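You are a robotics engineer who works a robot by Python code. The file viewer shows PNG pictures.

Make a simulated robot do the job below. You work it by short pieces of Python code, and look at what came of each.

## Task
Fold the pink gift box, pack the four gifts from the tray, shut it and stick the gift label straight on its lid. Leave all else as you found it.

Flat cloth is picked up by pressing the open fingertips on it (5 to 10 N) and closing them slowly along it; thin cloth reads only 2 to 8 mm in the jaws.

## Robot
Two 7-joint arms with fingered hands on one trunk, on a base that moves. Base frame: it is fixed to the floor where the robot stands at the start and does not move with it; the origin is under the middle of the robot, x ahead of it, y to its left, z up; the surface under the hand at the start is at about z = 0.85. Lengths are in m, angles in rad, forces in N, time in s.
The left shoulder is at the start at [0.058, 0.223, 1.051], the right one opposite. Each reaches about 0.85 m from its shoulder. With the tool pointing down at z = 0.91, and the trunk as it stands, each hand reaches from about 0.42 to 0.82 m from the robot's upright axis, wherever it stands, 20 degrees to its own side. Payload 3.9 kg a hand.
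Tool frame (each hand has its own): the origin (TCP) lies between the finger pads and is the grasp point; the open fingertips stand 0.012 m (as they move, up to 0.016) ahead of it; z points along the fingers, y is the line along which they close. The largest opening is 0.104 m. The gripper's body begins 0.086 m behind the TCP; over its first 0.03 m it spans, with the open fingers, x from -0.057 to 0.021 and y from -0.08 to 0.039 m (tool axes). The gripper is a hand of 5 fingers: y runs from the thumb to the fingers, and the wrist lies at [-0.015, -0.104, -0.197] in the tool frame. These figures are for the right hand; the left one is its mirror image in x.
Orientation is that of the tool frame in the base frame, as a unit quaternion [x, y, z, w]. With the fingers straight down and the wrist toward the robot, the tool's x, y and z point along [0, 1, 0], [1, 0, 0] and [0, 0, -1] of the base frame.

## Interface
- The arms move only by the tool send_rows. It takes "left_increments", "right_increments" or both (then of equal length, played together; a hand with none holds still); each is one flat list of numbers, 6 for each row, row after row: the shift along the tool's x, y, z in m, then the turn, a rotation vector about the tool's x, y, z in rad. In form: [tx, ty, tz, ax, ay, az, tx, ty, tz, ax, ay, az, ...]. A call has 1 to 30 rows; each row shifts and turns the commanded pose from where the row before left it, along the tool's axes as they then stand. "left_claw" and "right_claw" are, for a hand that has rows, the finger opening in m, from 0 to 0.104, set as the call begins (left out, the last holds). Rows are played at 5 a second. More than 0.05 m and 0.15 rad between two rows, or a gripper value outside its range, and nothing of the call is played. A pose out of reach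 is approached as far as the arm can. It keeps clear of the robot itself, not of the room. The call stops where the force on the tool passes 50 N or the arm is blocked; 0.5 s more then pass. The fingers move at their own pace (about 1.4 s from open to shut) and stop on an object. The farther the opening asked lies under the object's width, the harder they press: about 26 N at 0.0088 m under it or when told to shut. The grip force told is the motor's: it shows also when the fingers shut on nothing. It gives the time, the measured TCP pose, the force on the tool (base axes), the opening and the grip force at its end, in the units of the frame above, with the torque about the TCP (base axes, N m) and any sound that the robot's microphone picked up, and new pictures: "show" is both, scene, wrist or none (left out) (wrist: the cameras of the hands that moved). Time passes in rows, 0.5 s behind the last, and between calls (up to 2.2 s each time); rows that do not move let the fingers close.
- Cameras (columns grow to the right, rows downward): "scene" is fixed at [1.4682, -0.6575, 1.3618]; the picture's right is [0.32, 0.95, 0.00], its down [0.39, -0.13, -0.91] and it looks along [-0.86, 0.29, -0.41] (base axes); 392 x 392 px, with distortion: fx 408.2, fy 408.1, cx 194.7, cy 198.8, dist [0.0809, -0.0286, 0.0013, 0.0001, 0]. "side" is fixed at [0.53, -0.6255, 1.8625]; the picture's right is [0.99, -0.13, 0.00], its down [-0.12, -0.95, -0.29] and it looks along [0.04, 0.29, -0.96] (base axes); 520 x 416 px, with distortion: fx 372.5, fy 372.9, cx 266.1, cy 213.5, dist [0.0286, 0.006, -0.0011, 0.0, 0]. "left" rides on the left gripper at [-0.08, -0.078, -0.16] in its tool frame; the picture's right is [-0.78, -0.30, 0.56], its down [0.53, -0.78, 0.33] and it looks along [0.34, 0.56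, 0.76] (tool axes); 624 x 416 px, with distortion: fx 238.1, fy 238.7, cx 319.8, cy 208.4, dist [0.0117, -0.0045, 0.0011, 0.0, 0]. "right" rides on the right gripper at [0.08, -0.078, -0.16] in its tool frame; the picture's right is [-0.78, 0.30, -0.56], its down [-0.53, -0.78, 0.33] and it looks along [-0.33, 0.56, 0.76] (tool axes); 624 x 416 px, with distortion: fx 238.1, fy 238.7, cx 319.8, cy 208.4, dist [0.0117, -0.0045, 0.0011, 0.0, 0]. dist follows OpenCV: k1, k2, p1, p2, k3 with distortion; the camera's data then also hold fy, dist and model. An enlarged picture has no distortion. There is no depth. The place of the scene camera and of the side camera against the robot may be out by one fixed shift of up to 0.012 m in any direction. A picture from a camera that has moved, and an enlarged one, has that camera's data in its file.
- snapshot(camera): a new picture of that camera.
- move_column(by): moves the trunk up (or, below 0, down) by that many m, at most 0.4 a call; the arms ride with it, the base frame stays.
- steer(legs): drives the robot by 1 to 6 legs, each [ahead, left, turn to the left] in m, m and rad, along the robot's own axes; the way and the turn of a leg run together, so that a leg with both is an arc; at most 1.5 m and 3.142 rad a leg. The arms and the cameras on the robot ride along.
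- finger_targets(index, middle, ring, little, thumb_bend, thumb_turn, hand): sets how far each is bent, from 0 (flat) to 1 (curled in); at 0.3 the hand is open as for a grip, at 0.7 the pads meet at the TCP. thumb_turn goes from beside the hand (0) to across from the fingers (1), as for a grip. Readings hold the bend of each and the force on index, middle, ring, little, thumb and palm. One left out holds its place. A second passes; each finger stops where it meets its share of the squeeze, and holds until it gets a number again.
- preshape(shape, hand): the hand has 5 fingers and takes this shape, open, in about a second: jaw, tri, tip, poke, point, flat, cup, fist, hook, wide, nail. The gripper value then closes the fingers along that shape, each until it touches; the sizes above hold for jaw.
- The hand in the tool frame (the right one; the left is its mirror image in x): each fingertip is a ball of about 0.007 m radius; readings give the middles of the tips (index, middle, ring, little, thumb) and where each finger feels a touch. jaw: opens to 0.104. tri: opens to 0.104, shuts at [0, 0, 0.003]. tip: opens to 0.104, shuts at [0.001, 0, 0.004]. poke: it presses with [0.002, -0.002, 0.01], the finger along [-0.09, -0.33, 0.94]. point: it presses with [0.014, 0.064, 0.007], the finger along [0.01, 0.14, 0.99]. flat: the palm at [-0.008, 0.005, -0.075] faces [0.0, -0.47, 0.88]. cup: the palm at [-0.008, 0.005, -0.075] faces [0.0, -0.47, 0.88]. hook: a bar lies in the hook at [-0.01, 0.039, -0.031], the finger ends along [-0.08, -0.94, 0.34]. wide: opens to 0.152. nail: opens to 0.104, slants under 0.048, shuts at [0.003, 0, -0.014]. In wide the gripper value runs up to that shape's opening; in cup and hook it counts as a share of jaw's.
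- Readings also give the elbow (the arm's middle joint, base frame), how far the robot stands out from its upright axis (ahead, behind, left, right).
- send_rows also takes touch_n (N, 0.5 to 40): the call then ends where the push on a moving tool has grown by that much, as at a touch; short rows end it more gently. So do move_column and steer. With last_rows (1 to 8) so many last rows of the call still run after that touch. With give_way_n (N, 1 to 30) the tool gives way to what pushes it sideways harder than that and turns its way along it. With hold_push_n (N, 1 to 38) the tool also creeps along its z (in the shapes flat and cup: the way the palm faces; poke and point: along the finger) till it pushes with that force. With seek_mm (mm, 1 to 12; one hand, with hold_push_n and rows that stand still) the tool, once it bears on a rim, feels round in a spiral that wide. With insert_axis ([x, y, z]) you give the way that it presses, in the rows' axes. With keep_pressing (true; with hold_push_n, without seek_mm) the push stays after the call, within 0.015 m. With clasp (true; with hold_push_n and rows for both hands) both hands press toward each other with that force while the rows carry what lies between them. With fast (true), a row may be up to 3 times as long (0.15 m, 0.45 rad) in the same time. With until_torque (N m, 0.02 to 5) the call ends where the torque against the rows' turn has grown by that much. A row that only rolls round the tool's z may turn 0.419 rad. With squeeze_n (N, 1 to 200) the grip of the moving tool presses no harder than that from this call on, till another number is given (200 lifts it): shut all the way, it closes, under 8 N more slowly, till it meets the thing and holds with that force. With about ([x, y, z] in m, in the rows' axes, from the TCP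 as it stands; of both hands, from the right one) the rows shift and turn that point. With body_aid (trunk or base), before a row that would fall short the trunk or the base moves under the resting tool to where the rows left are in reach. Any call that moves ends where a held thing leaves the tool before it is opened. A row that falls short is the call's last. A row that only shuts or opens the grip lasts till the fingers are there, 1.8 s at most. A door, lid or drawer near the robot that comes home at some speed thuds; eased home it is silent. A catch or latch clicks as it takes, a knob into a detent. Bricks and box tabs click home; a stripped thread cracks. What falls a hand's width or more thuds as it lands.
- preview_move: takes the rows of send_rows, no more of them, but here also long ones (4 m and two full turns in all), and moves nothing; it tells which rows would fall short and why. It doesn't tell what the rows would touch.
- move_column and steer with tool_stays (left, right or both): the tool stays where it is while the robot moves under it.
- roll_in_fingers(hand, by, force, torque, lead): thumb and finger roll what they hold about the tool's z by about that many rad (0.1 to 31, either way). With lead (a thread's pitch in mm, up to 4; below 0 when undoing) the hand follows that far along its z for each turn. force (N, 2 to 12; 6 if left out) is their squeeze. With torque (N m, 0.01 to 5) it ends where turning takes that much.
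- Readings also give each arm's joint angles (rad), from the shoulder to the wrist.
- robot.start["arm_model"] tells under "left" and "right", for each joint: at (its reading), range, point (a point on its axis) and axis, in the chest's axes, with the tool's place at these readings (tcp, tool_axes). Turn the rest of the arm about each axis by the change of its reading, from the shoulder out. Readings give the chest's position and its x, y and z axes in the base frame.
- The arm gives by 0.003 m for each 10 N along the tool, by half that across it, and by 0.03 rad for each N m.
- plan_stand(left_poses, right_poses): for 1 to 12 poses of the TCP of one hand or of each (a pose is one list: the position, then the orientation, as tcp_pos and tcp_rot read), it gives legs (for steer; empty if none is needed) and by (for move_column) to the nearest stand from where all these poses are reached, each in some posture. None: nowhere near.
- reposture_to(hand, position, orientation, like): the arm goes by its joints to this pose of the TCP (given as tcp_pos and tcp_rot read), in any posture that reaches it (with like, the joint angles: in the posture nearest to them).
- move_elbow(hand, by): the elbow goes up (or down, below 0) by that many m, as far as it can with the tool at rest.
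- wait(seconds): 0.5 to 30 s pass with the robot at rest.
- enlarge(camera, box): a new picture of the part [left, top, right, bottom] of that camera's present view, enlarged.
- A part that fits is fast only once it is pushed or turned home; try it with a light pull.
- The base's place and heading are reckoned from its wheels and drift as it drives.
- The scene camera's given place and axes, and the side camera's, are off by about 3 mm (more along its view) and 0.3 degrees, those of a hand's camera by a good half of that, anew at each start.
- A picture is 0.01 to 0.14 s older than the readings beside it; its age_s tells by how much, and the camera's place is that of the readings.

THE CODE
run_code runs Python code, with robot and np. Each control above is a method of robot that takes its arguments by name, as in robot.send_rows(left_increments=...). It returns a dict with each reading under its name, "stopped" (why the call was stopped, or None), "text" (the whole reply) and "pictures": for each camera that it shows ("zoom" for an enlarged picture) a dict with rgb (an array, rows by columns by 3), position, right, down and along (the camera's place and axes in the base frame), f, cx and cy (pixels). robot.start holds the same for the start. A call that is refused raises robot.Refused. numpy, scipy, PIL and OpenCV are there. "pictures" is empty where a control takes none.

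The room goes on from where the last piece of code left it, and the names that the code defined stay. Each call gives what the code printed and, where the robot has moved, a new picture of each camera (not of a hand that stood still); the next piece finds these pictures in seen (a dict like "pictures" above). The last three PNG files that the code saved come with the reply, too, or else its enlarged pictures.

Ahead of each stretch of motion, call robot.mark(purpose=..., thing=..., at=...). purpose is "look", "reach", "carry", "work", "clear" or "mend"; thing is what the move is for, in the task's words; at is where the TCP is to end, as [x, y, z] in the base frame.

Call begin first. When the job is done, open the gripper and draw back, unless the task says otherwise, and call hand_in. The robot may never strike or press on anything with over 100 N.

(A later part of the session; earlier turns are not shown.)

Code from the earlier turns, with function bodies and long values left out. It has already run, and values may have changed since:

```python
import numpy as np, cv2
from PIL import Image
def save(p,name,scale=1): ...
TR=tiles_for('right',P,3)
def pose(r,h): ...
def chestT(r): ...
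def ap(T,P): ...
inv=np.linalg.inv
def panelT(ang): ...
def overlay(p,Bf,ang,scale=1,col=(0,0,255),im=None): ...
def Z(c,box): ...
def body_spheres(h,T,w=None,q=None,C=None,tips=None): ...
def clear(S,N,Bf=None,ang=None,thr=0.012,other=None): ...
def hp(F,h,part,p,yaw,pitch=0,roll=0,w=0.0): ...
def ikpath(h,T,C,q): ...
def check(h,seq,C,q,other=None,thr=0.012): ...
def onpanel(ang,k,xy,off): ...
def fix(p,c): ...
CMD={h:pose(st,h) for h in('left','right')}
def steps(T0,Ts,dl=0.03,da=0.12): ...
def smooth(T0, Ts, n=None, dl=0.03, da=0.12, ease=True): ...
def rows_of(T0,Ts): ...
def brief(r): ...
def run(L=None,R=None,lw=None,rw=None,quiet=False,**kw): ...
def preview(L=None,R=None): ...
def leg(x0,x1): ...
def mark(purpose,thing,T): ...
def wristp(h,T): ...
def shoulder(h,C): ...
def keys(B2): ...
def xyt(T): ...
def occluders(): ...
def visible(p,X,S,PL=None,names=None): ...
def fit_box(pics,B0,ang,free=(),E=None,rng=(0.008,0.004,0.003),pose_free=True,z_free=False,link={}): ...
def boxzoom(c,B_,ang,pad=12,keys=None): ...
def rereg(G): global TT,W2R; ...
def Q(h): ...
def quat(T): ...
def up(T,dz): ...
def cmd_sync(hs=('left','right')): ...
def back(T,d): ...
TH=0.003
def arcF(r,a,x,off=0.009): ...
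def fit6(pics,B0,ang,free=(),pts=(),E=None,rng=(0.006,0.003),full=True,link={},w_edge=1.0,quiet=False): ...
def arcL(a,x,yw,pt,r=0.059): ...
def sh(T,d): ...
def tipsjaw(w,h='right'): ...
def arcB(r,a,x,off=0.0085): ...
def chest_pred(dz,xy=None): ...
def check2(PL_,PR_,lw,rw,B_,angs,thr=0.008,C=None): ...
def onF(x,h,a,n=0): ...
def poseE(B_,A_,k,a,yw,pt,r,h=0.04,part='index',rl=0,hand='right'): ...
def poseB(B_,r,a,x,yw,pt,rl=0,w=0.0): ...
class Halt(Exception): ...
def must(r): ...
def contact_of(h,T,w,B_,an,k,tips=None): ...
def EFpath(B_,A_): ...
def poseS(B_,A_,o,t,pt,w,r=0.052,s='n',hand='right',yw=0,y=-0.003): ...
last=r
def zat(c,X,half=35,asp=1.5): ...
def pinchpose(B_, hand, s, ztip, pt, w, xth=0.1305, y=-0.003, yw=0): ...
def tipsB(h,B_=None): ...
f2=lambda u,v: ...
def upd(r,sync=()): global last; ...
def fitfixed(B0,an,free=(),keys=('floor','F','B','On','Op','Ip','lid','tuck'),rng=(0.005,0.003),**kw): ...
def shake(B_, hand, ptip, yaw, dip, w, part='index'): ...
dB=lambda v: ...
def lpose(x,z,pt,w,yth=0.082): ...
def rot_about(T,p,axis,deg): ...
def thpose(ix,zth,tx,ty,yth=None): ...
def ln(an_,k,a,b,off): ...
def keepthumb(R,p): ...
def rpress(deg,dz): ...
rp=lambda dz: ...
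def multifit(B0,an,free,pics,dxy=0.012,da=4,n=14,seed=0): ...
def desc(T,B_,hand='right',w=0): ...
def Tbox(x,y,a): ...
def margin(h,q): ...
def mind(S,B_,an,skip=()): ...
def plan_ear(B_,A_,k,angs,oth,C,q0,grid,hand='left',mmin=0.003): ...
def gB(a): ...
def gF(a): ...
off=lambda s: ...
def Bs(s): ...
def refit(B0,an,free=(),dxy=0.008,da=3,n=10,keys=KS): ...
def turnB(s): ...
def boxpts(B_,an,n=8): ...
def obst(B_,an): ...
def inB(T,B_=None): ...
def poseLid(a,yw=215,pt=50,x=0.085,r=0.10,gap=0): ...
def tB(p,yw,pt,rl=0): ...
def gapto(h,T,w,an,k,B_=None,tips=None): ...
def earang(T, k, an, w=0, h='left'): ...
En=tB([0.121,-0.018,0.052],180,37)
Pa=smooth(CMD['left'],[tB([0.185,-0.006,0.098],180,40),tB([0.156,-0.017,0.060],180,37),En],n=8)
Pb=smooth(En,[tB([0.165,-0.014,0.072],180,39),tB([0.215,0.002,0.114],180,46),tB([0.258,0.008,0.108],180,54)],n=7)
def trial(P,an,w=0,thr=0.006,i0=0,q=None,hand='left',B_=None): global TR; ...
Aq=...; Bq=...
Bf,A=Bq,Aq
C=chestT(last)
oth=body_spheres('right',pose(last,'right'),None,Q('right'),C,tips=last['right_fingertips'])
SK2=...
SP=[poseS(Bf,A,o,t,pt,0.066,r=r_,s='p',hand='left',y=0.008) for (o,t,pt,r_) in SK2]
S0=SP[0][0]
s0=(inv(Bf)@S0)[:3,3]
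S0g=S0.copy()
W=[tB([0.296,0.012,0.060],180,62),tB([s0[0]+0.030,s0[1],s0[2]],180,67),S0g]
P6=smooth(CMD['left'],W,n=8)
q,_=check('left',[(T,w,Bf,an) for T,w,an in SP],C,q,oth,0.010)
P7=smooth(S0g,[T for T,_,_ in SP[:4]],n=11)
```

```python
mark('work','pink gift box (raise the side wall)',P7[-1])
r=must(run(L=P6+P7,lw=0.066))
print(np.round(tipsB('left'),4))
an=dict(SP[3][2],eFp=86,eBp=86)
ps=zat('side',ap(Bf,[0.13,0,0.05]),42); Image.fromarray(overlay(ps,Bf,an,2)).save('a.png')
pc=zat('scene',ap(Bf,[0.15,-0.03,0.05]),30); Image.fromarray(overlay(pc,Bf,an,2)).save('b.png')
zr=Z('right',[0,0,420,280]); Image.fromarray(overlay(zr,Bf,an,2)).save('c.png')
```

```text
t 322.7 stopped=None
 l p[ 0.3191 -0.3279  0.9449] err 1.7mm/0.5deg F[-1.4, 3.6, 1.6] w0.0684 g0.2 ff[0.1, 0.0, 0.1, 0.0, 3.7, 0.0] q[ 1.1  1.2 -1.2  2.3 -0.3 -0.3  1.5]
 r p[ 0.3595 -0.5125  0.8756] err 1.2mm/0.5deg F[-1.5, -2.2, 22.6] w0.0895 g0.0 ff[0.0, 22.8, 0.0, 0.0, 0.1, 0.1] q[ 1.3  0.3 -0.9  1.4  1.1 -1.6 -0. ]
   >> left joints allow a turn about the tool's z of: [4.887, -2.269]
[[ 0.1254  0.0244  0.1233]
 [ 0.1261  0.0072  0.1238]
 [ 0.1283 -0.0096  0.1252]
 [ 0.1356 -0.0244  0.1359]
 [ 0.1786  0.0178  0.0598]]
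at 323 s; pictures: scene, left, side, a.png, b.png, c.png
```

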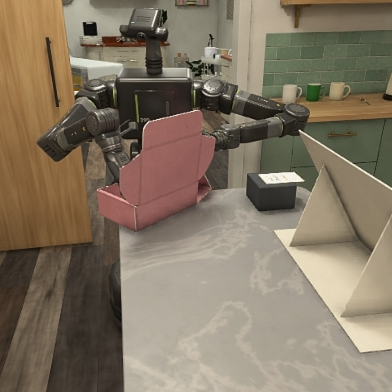

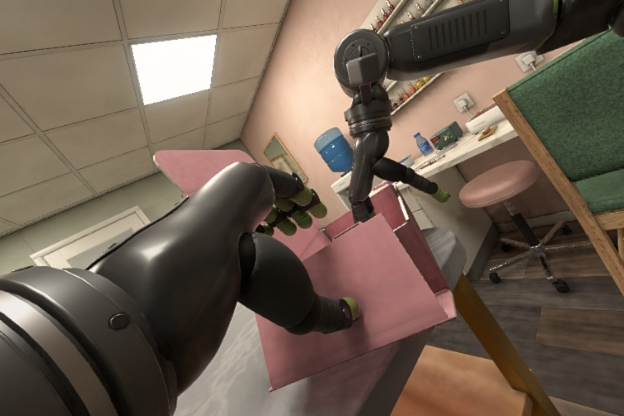

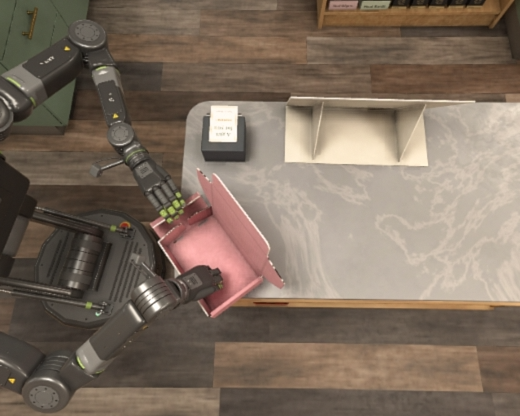

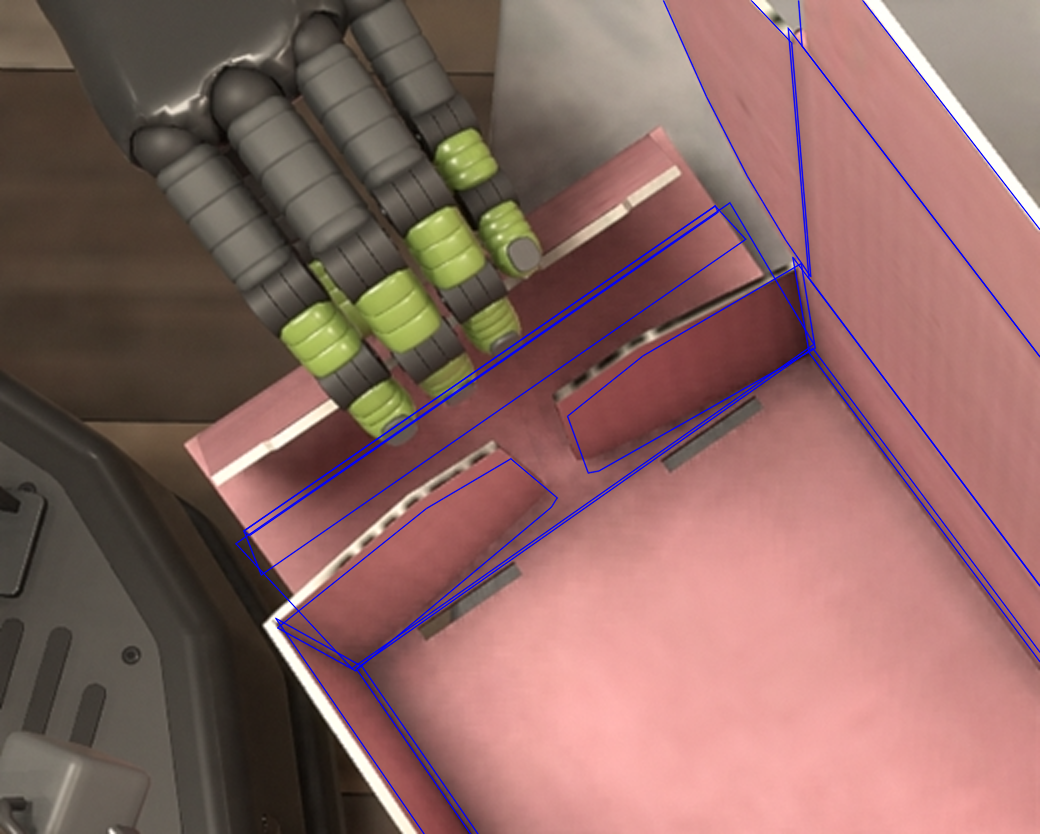

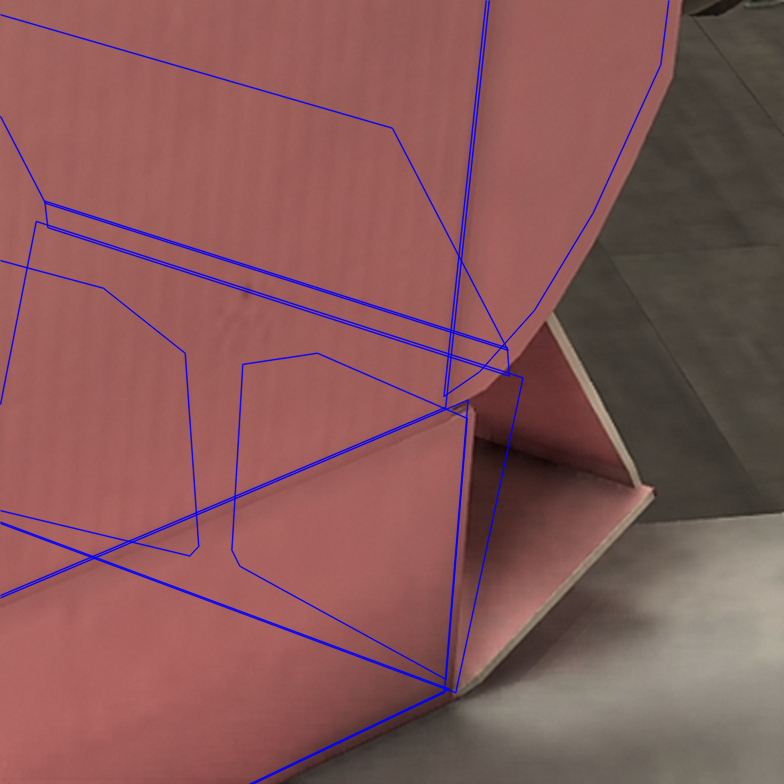

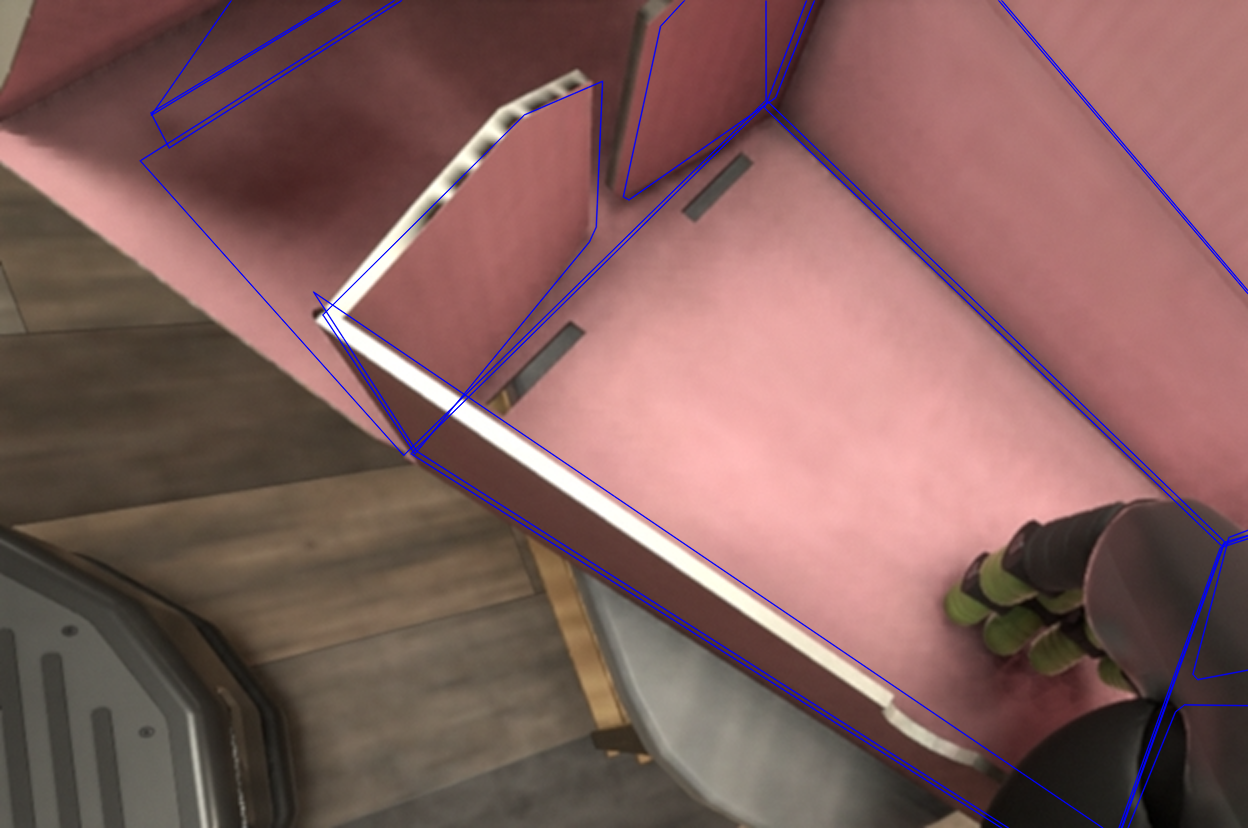

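```python
z1=Z('right',[110,0,290,170]); z2=zat('scene',ap(Bf,[0.135,-0.078,0.02]),14); z3=Z('left',[390,240,490,345])
save(z1,'a.png',2); save(z2,'b.png',2); save(z3,'c.png',2)
r=robot.preview_move(left_increments=[0]*6)
print(last['text'])
```

```text
t: 322.7
left_tcp_pos: [0.3191, -0.3279, 0.9449]
left_tcp_rot: [0.874, 0.229, 0.108, 0.415]
left_contact_force: [-1.4, 3.6, 1.6]
left_wrist_torque: [0.16, 0.09, -0.02]
left_grip_width: 0.0684
left_grasp_force: 0.2
left_shape: jaw
left_bend: [0.45, 0.45, 0.45, 0.44, 0.43, 0.99]
left_finger forces: [0.1, 0.0, 0.1, 0.0, 3.7, 0.0]
left_fingertips: [[-0.0069, 0.0401, 0.0043], [0.0103, 0.04, 0.0033], [0.0271, 0.0397, 0.0006], [0.0418, 0.0433, -0.0119], [-0.0006, -0.0427, 0.0032]]
left_touch: [-, -, -, -, [-0.0032, -0.0473, 0.0113]]
left_joint angles: [1.084, 1.197, -1.216, 2.285, -0.267, -0.3, 1.539]
left_elbow: [0.1451, 0.1643, 1.0048]
right_tcp_pos: [0.3595, -0.5125, 0.8756]
right_tcp_rot: [0.485, 0.868, -0.096, -0.044]
right_contact_force: [-1.5, -2.2, 22.6]
right_still pressing with: 22
right_wrist_torque: [0.4, -1.04, -0.05]
right_grip_width: 0.0895
right_grasp_force: 0.0
right_shape: jaw
right_bend: [0.35, 0.35, 0.35, 0.37, 0.36, 0.98]
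right_finger forces: [0.0, 22.8, 0.0, 0.0, 0.1, 0.1]
right_fingertips: [[0.0066, 0.0532, 0.004], [-0.0111, 0.0523, 0.0033], [-0.0274, 0.0524, 0.0001], [-0.0419, 0.0511, -0.0157], [-0.0002, -0.0525, 0.0038]]
right_touch: [-, [-0.0077, 0.0526, 0.0115], -, -, -]
right_joint angles: [1.325, 0.312, -0.908, 1.403, 1.068, -1.569, -0.003]
right_elbow: [0.0695, -0.686, 0.9741]
left joints allow a turn about the tool's z of: [4.887, -2.269]
trunk travel left (down, up): [-0.199, 0.192]
robot x, y, heading: [-0.1685, -0.2923, -0.308]
stands out: [0.648, 0.416, 0.592, 0.387]
chest position: [-0.1618, -0.2869, 1.0834]
chest axes: [[0.9455, -0.2987, -0.1297], [0.3011, 0.9536, -0.0011], [0.1241, -0.038, 0.9915]]
at 323 s; pictures: scene, side, a.png, b.png, c.png
```

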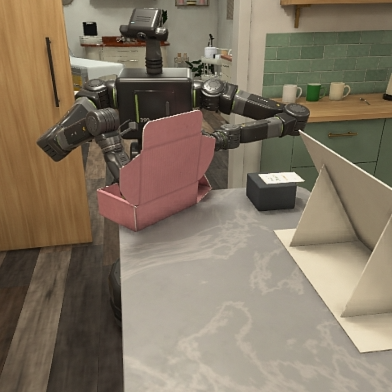

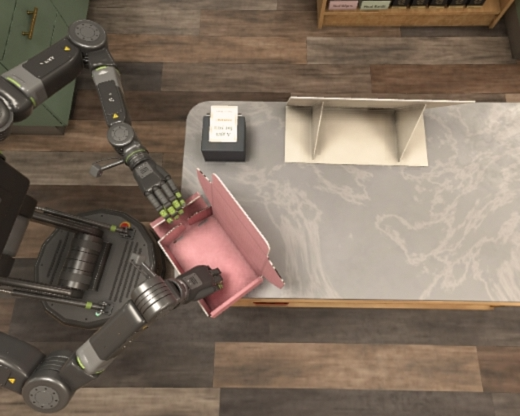

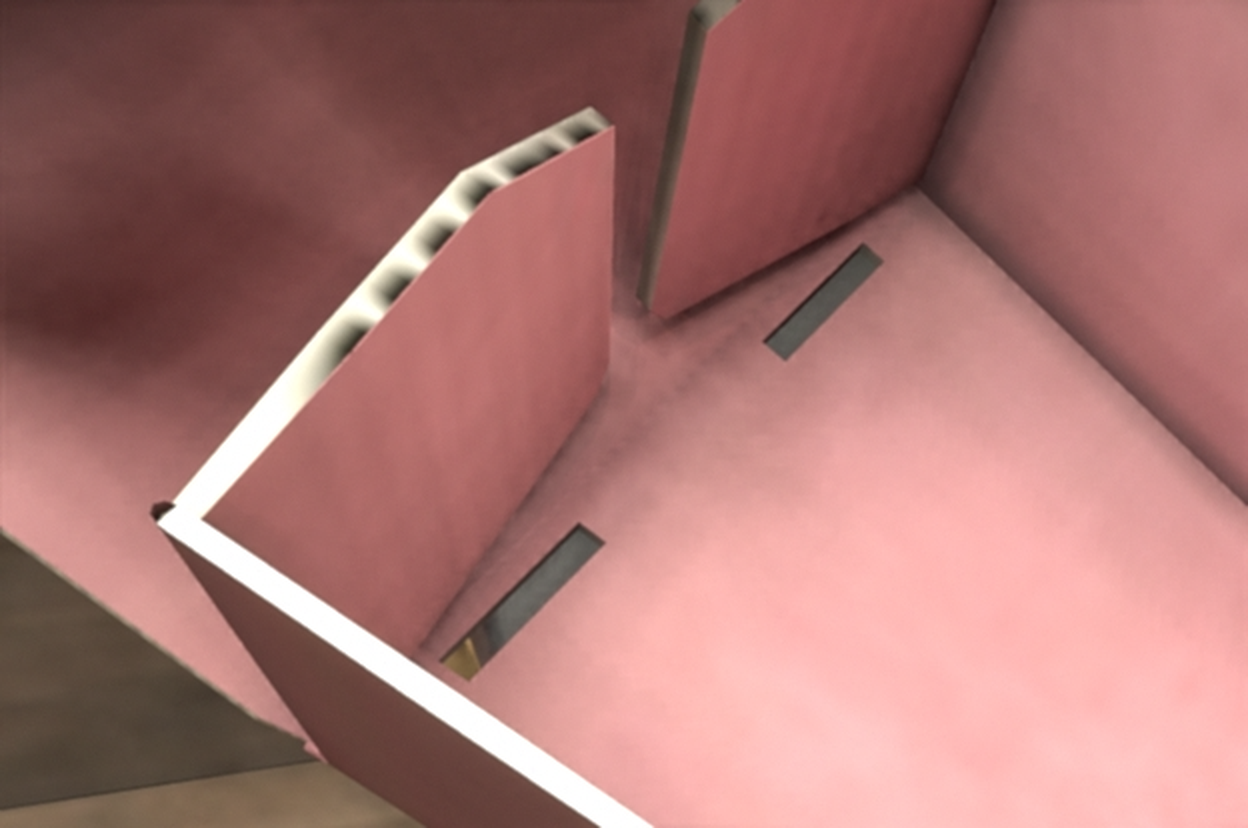

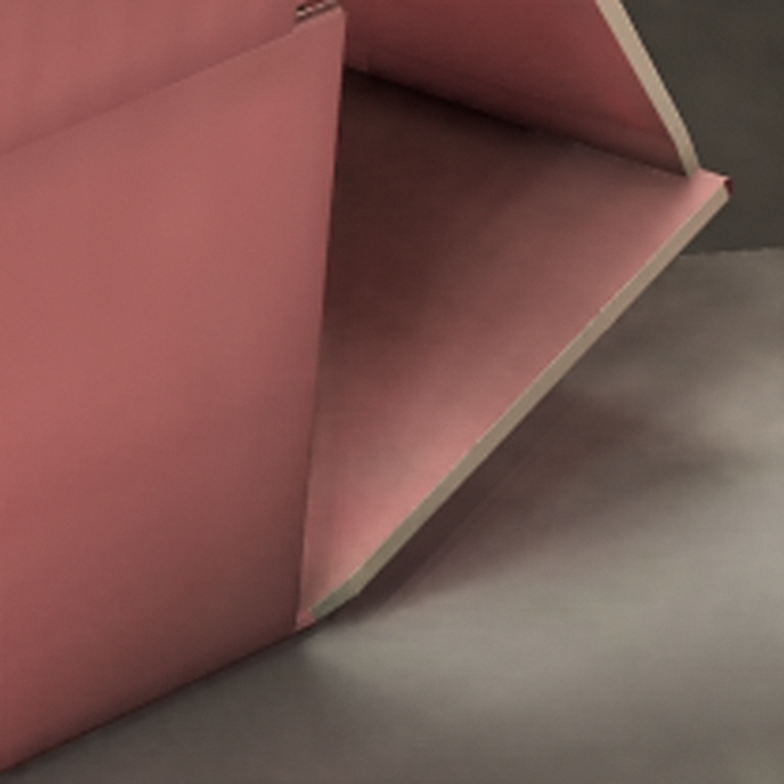

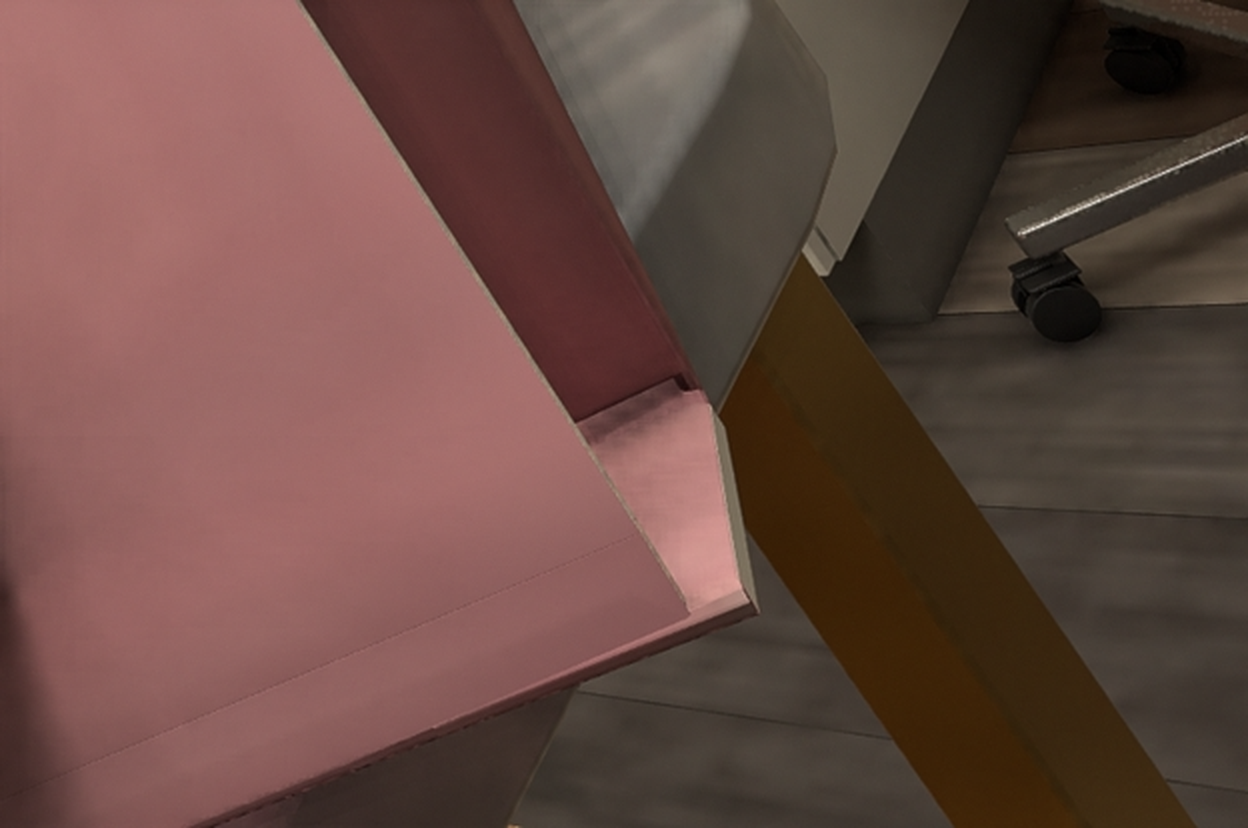

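```python
from scipy.optimize import least_squares
def anS(o,t,base=None): 
    an=dict(A if base is None else base,Op=o,Sp=t*0.56,Ip=t*0.44)
    if o>60: an.update(eFp=90,eBp=90)
    return an
def gripS(o,t,w,rth=0.060,y=0.017,gt=0.0,gf=0.0):
    # thumb on the outer wall at rth from its hinge, fingers on the inner wall
    an=anS(o,t); Ts=panelT(an)
    pth=onpanel(an,'Op',(0.118675+rth,y),-TH-0.0075-gt)
    def mk(pt): return hp(Bf,'left','thumb',pth,180,pt,w=w)
    lo,hi=-20,135
    for _ in range(30):
        m=(lo+hi)/2; X=ap(inv(Bf@Ts['Ip']),ap(mk(m),tipsjaw(w,'left')[1]))
        if -X[2]-TH-0.007-gf>0: hi=m
        else: lo=m
    return mk(m),an,m,X[0]-0.2
for o,t in ((26,80),(30,85),(45,88),(60,90),(75,90),(91,90)):
    T,an,pt,rr=gripS(o,t,0.055); print(o,t,'pitch %.0f r %.3f'%(pt,rr),inB(T)[0],[(round(gapto('left',T,0.055,an,k)[0]*1000,1),gapto('left',T,0.055,an,k)[1]) for k in('Op','Sp','Ip')],ap(inv(Bf)@T,tipsjaw(0.055,'left')[[1,4]]).round(3).tolist())
```

```text
26 80 pitch 96 r 0.048 [0.1828, 0.017, 0.0542] [(np.float64(0.0), 'thumbTip'), (np.float64(5.0), 'thumb'), (np.float64(-0.0), 'middleTip')] [[0.183, 0.006, 0.089], [0.177, 0.017, 0.02]]
30 85 pitch 88 r 0.049 [0.1765, 0.017, 0.0588] [(np.float64(-0.0), 'thumbTip'), (np.float64(4.1), 'thumb'), (np.float64(-0.0), 'middleTip')] [[0.171, 0.006, 0.094], [0.175, 0.017, 0.024]]
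45 88 pitch 71 r 0.050 [0.1583, 0.017, 0.0714] [(np.float64(-0.0), 'thumbTip'), (np.float64(3.5), 'thumb'), (np.float64(0.0), 'middleTip')] [[0.143, 0.006, 0.103], [0.167, 0.017, 0.038]]
60 90 pitch 54 r 0.050 [0.138, 0.017, 0.0788] [(np.float64(-0.0), 'thumbTip'), (np.float64(3.2), 'thumb'), (np.float64(0.0), 'middleTip')] [[0.114, 0.006, 0.105], [0.156, 0.017, 0.049]]
75 90 pitch 39 r 0.050 [0.1173, 0.017, 0.0812] [(np.float64(0.0), 'thumbTip'), (np.float64(3.2), 'thumb'), (np.float64(-0.0), 'middleTip')] [[0.088, 0.006, 0.1], [0.143, 0.017, 0.057]]
91 90 pitch 23 r 0.050 [0.0954, 0.017, 0.0777] [(np.float64(0.0), 'thumbTip'), (np.float64(3.2), 'thumb'), (np.float64(-0.0), 'middleTip')] [[0.062, 0.006, 0.088], [0.127, 0.017, 0.062]]
at 323 s; pictures: none, as the robot has not moved
```

```python
def fB(x,z,pt,w=0.055,y=0.006): return hp(Bf,'left','middle',[x,y,z],180,pt,w=w)
P6=smooth(CMD['left'],[fB(0.178,0.128,56),fB(0.238,0.114,66),fB(0.258,0.074,78),fB(0.243,0.050,85)],n=10)
q=trial(P6,anS(10,56),w=0.055,thr=0.005,i0=3)
GS=[gripS(o,t,0.055) for o,t in ((30,85),(45,88),(60,90),(75,90),(91,90))]
check('left',[(fB(0.2,0.077,87),0.055,Bf,anS(26,56))]+[(g[0],0.055,Bf,g[1]) for g in GS],C,q,oth,0.008)
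r=preview(L=P6+[fB(0.2,0.077,87)]+[g[0] for g in GS])
```

```text
q4max 2.37 []
l ok [-0.1  0.2  0.1  2.  -0.8  0.8  1.3] elz 0.76 ['middleTip-Ip -3']
l ok [ 0.   0.1  0.   1.9 -0.8  0.7  1.3] elz 0.75 ['thumbTip-Op -0', 'thumb-Sp 4', 'middleTip-Ip -0']
l ok [ 0.1  0.6 -0.3  2.1 -1.   0.2  1.7] elz 0.80 ['thumbTip-Op -0', 'thumb-Sp 4', 'middleTip-Ip 0']
l ok [ 1.   1.1 -1.2  2.2 -0.5 -0.3  1.7] elz 0.97 ['thumbTip-Op -0', 'thumb-Sp 3', 'middleTip-Ip 0']
l ok [ 1.6  1.  -1.7  2.2  0.2 -0.4  1.3] elz 1.05 ['thumbTip-Op 0', 'thumb-Sp 3', 'middleTip-Ip -0']
l ok [ 1.9  0.9 -1.9  2.1  0.8 -0.5  1. ] elz 1.13 ['thumbTip-eFp 1', 'thumbTip-Op 0', 'thumb-Sp 3', 'middleTip-Ip -0']
every row is in reach
at 323 s; pictures: scene, side
```

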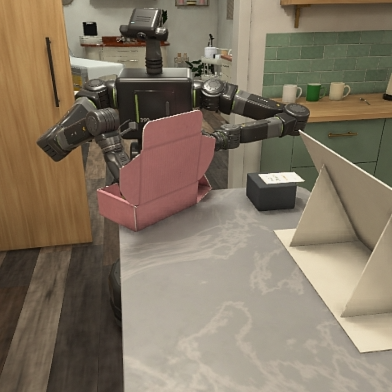

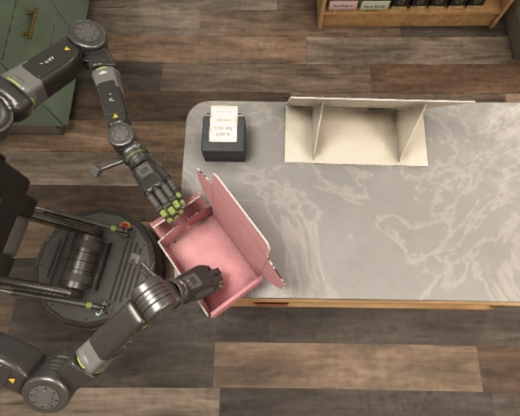

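```python
mark('mend','pink gift box (new hold on the side wall)',P6[-1])
r=must(run(L=P6,lw=0.055))
def sideview(an,names=('a.png','b.png')):
    ps=zat('side',ap(Bf,[0.14,0,0.05]),46); pc=zat('scene',ap(Bf,[0.16,-0.03,0.05]),32)
    Image.fromarray(overlay(ps,Bf,an,2)).save(names[0]); Image.fromarray(overlay(pc,Bf,an,2)).save(names[1]); return ps,pc
print(np.round(tipsB('left'),4))
ps,pc=sideview(anS(9,50))
```

```text
t 325.7 stopped=None
 l p[ 0.2749 -0.2452  0.8652] err 3.3mm/0.2deg F[0.3, -0.4, -0.9] w0.0543 g0.1 ff[0.1, 0.0, 0.0, 0.1, 0.1, 0.1] q[-0.2  0.2  0.2  2.  -0.7  0.9  1.2]
 r p[ 0.3591 -0.5129  0.8754] err 1.5mm/0.5deg F[-0.1, -0.6, 23.2] w0.0894 g0.1 ff[0.1, 22.9, 0.0, 0.0, 0.1, 0.0] q[ 1.3  0.3 -0.9  1.4  1.1 -1.6 -0. ]
   >> left joints allow a turn about the tool's z of: [3.142, -1.745]
[[ 0.2406  0.0206  0.0496]
 [ 0.2406  0.0035  0.0484]
 [ 0.2435 -0.0129  0.0497]
 [ 0.2561 -0.0271  0.0539]
 [ 0.2478  0.0147 -0.0196]]
at 326 s; pictures: scene, left, side, a.png, b.png
```

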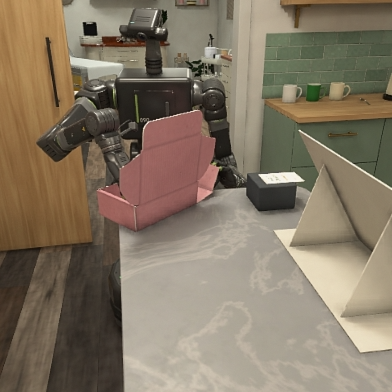

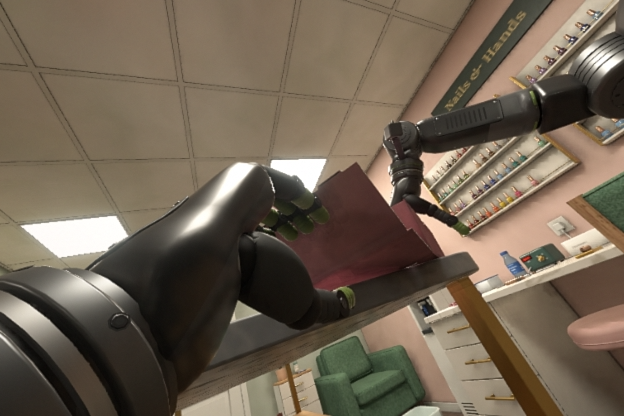

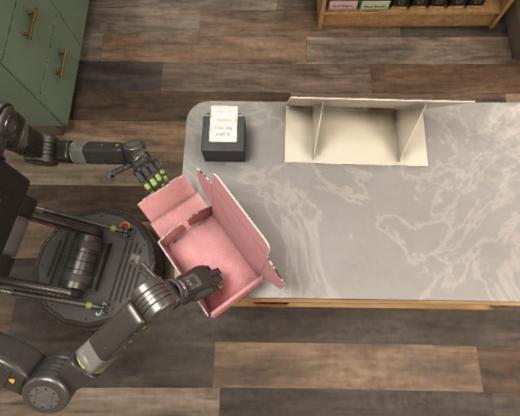

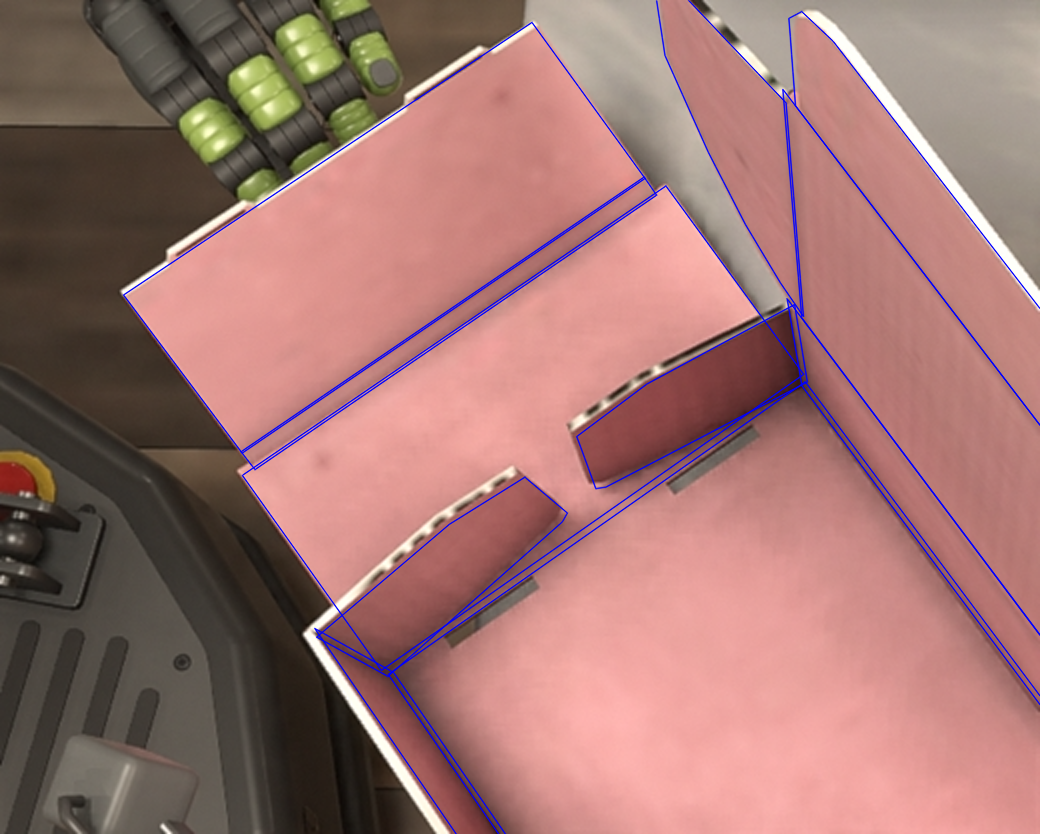

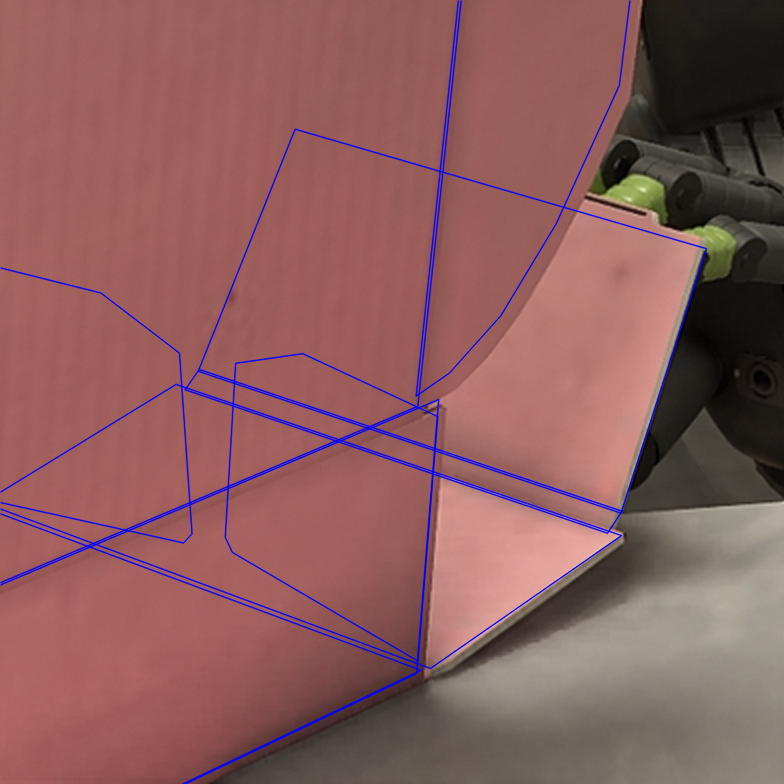

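```python
g26=gripS(26,80,0.055); g36=gripS(36,86,0.055)
P7=smooth(CMD['left'],[fB(0.218,0.058,86),fB(0.196,0.074,87),GS[0][0],g36[0]],n=8,ease=False)
mark('work','pink gift box (raise the side wall)',GS[-1][0])
r=run(L=P7,touch_n=7)
print(np.round(tipsB('left'),4), np.round(inv(Bf)[:3,:3]@last['left_contact_force'],1))
ps,pc=sideview(g36[1])
```

```text
t 330.1 stopped=None
 l p[ 0.3145 -0.3168  0.9152] err 4.0mm/0.5deg F[-0.7, 1.4, 0.1] w0.0563 g0.0 ff[0.1, 1.1, 0.1, 0.1, 1.5, 0.1] q[ 0.   0.4 -0.1  2.  -0.7  0.5  1.3]
 r p[ 0.3601 -0.5117  0.875 ] err 0.6mm/0.5deg F[-0.4, -0.9, 22.7] w0.0891 g0.0 ff[0.1, 22.3, 0.1, 0.0, 0.0, 0.1] q[ 1.3  0.3 -0.9  1.4  1.1 -1.6 -0. ]
   >> left joints allow a turn about the tool's z of: [3.84, -2.269]
[[ 0.1565  0.0218  0.0991]
 [ 0.1574  0.005   0.0989]
 [ 0.1592 -0.0117  0.0993]
 [ 0.1715 -0.0259  0.1044]
 [ 0.1681  0.0162  0.0287]] [ 1.6 -0.1  0.1]
at 330 s; pictures: scene, left, side, a.png, b.png
```

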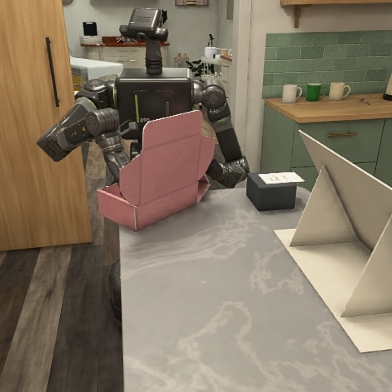

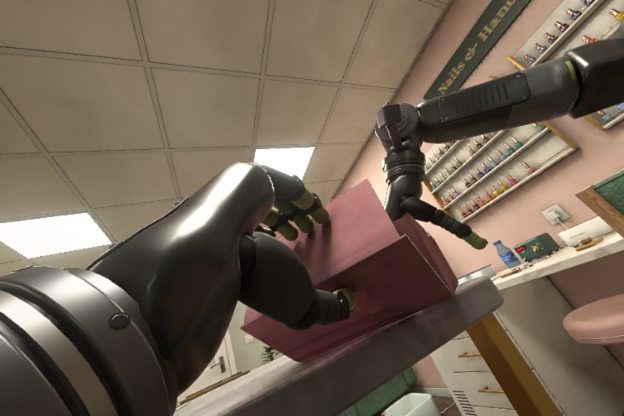

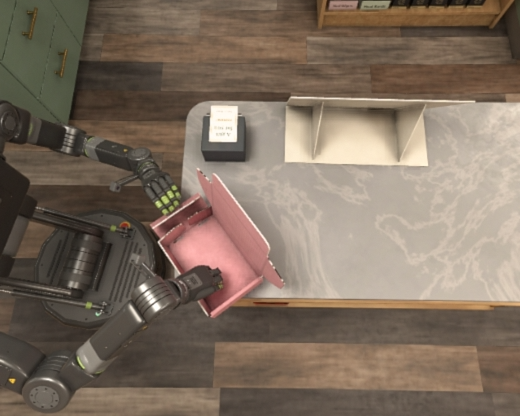

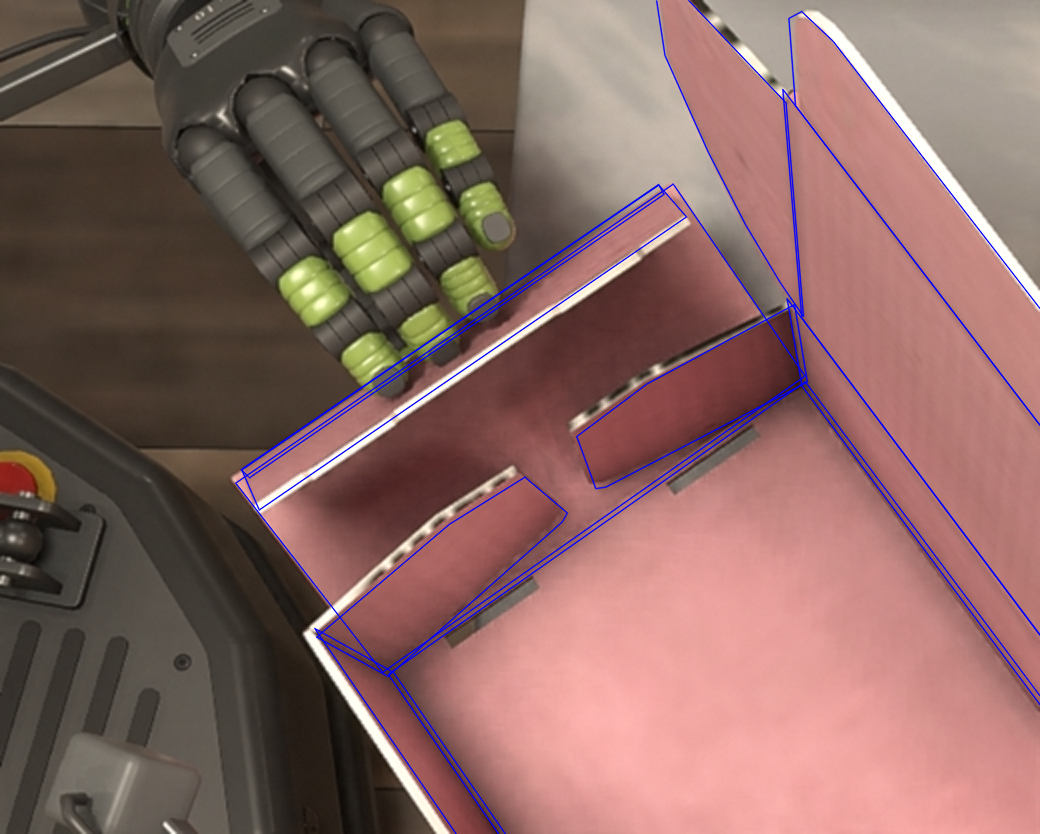

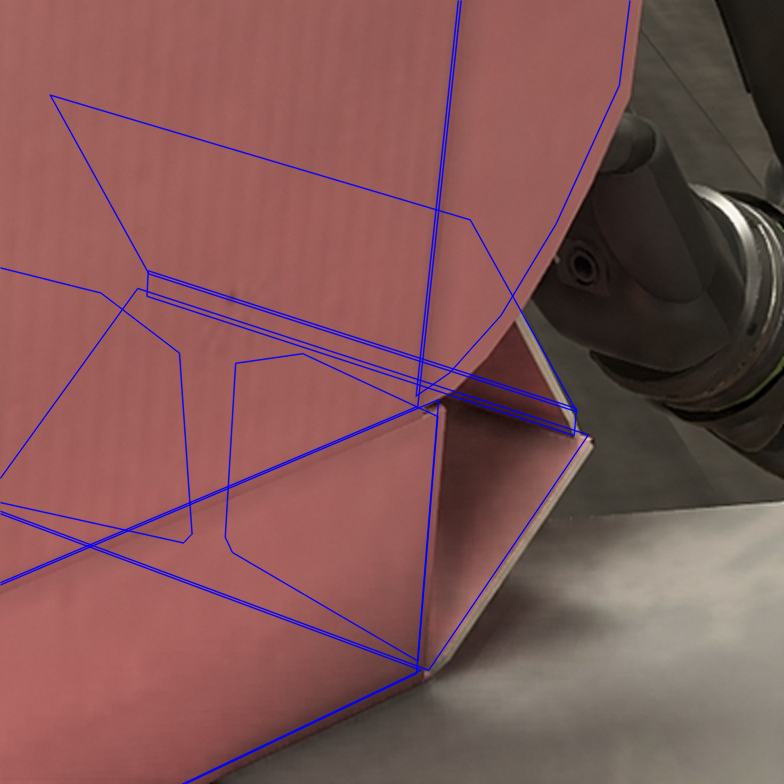

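```python
GG=[gripS(o,t,0.055) for o,t in ((45,88),(54,90),(63,90),(72,90),(81,90),(88,90))]
P8=smooth(CMD['left'],[g[0] for g in GG],n=12,ease=False)
r=run(L=P8,touch_n=5)
print(np.round(tipsB('left'),4), np.round(inv(Bf)[:3,:3]@last['left_contact_force'],1))
th=tipsB('left')[4]; o=np.rad2deg(np.arctan2(th[2]-0.0015,th[0]-0.1187)+np.arcsin(0.009/np.hypot(th[2]-0.0015,th[0]-0.1187))); print('o',o)
ps,pc=sideview(anS(o,90))
zr=Z('right',[0,0,420,280]); Image.fromarray(overlay(zr,Bf,anS(o,90),2)).save('c.png')
```

```text
t 334.4 stopped=None
 l p[ 0.3475 -0.3764  0.9293] err 1.7mm/0.6deg F[-0.9, 1.2, 1.8] w0.0551 g0.0 ff[0.1, 1.1, 0.1, 0.0, 0.3, 0.0] q[ 1.9  0.9 -1.9  2.1  0.7 -0.5  1.1]
 r p[ 0.36   -0.5114  0.875 ] err 0.9mm/0.5deg F[-1.8, -0.2, 22.7] w0.0891 g0.0 ff[0.1, 23.2, 0.1, 0.1, 0.0, 0.1] q[ 1.3  0.3 -0.9  1.4  1.1 -1.6 -0. ]
   >> left joints allow a turn about the tool's z of: [0.524, -2.269]
[[ 0.0647  0.023   0.0909]
 [ 0.0648  0.006   0.0928]
 [ 0.0659 -0.0105  0.0935]
 [ 0.0687 -0.0247  0.1065]
 [ 0.1296  0.0161  0.0605]] [1.5 0.2 1.8]
o 88.1671289311019
at 334 s; pictures: scene, left, side, a.png, b.png, c.png
```

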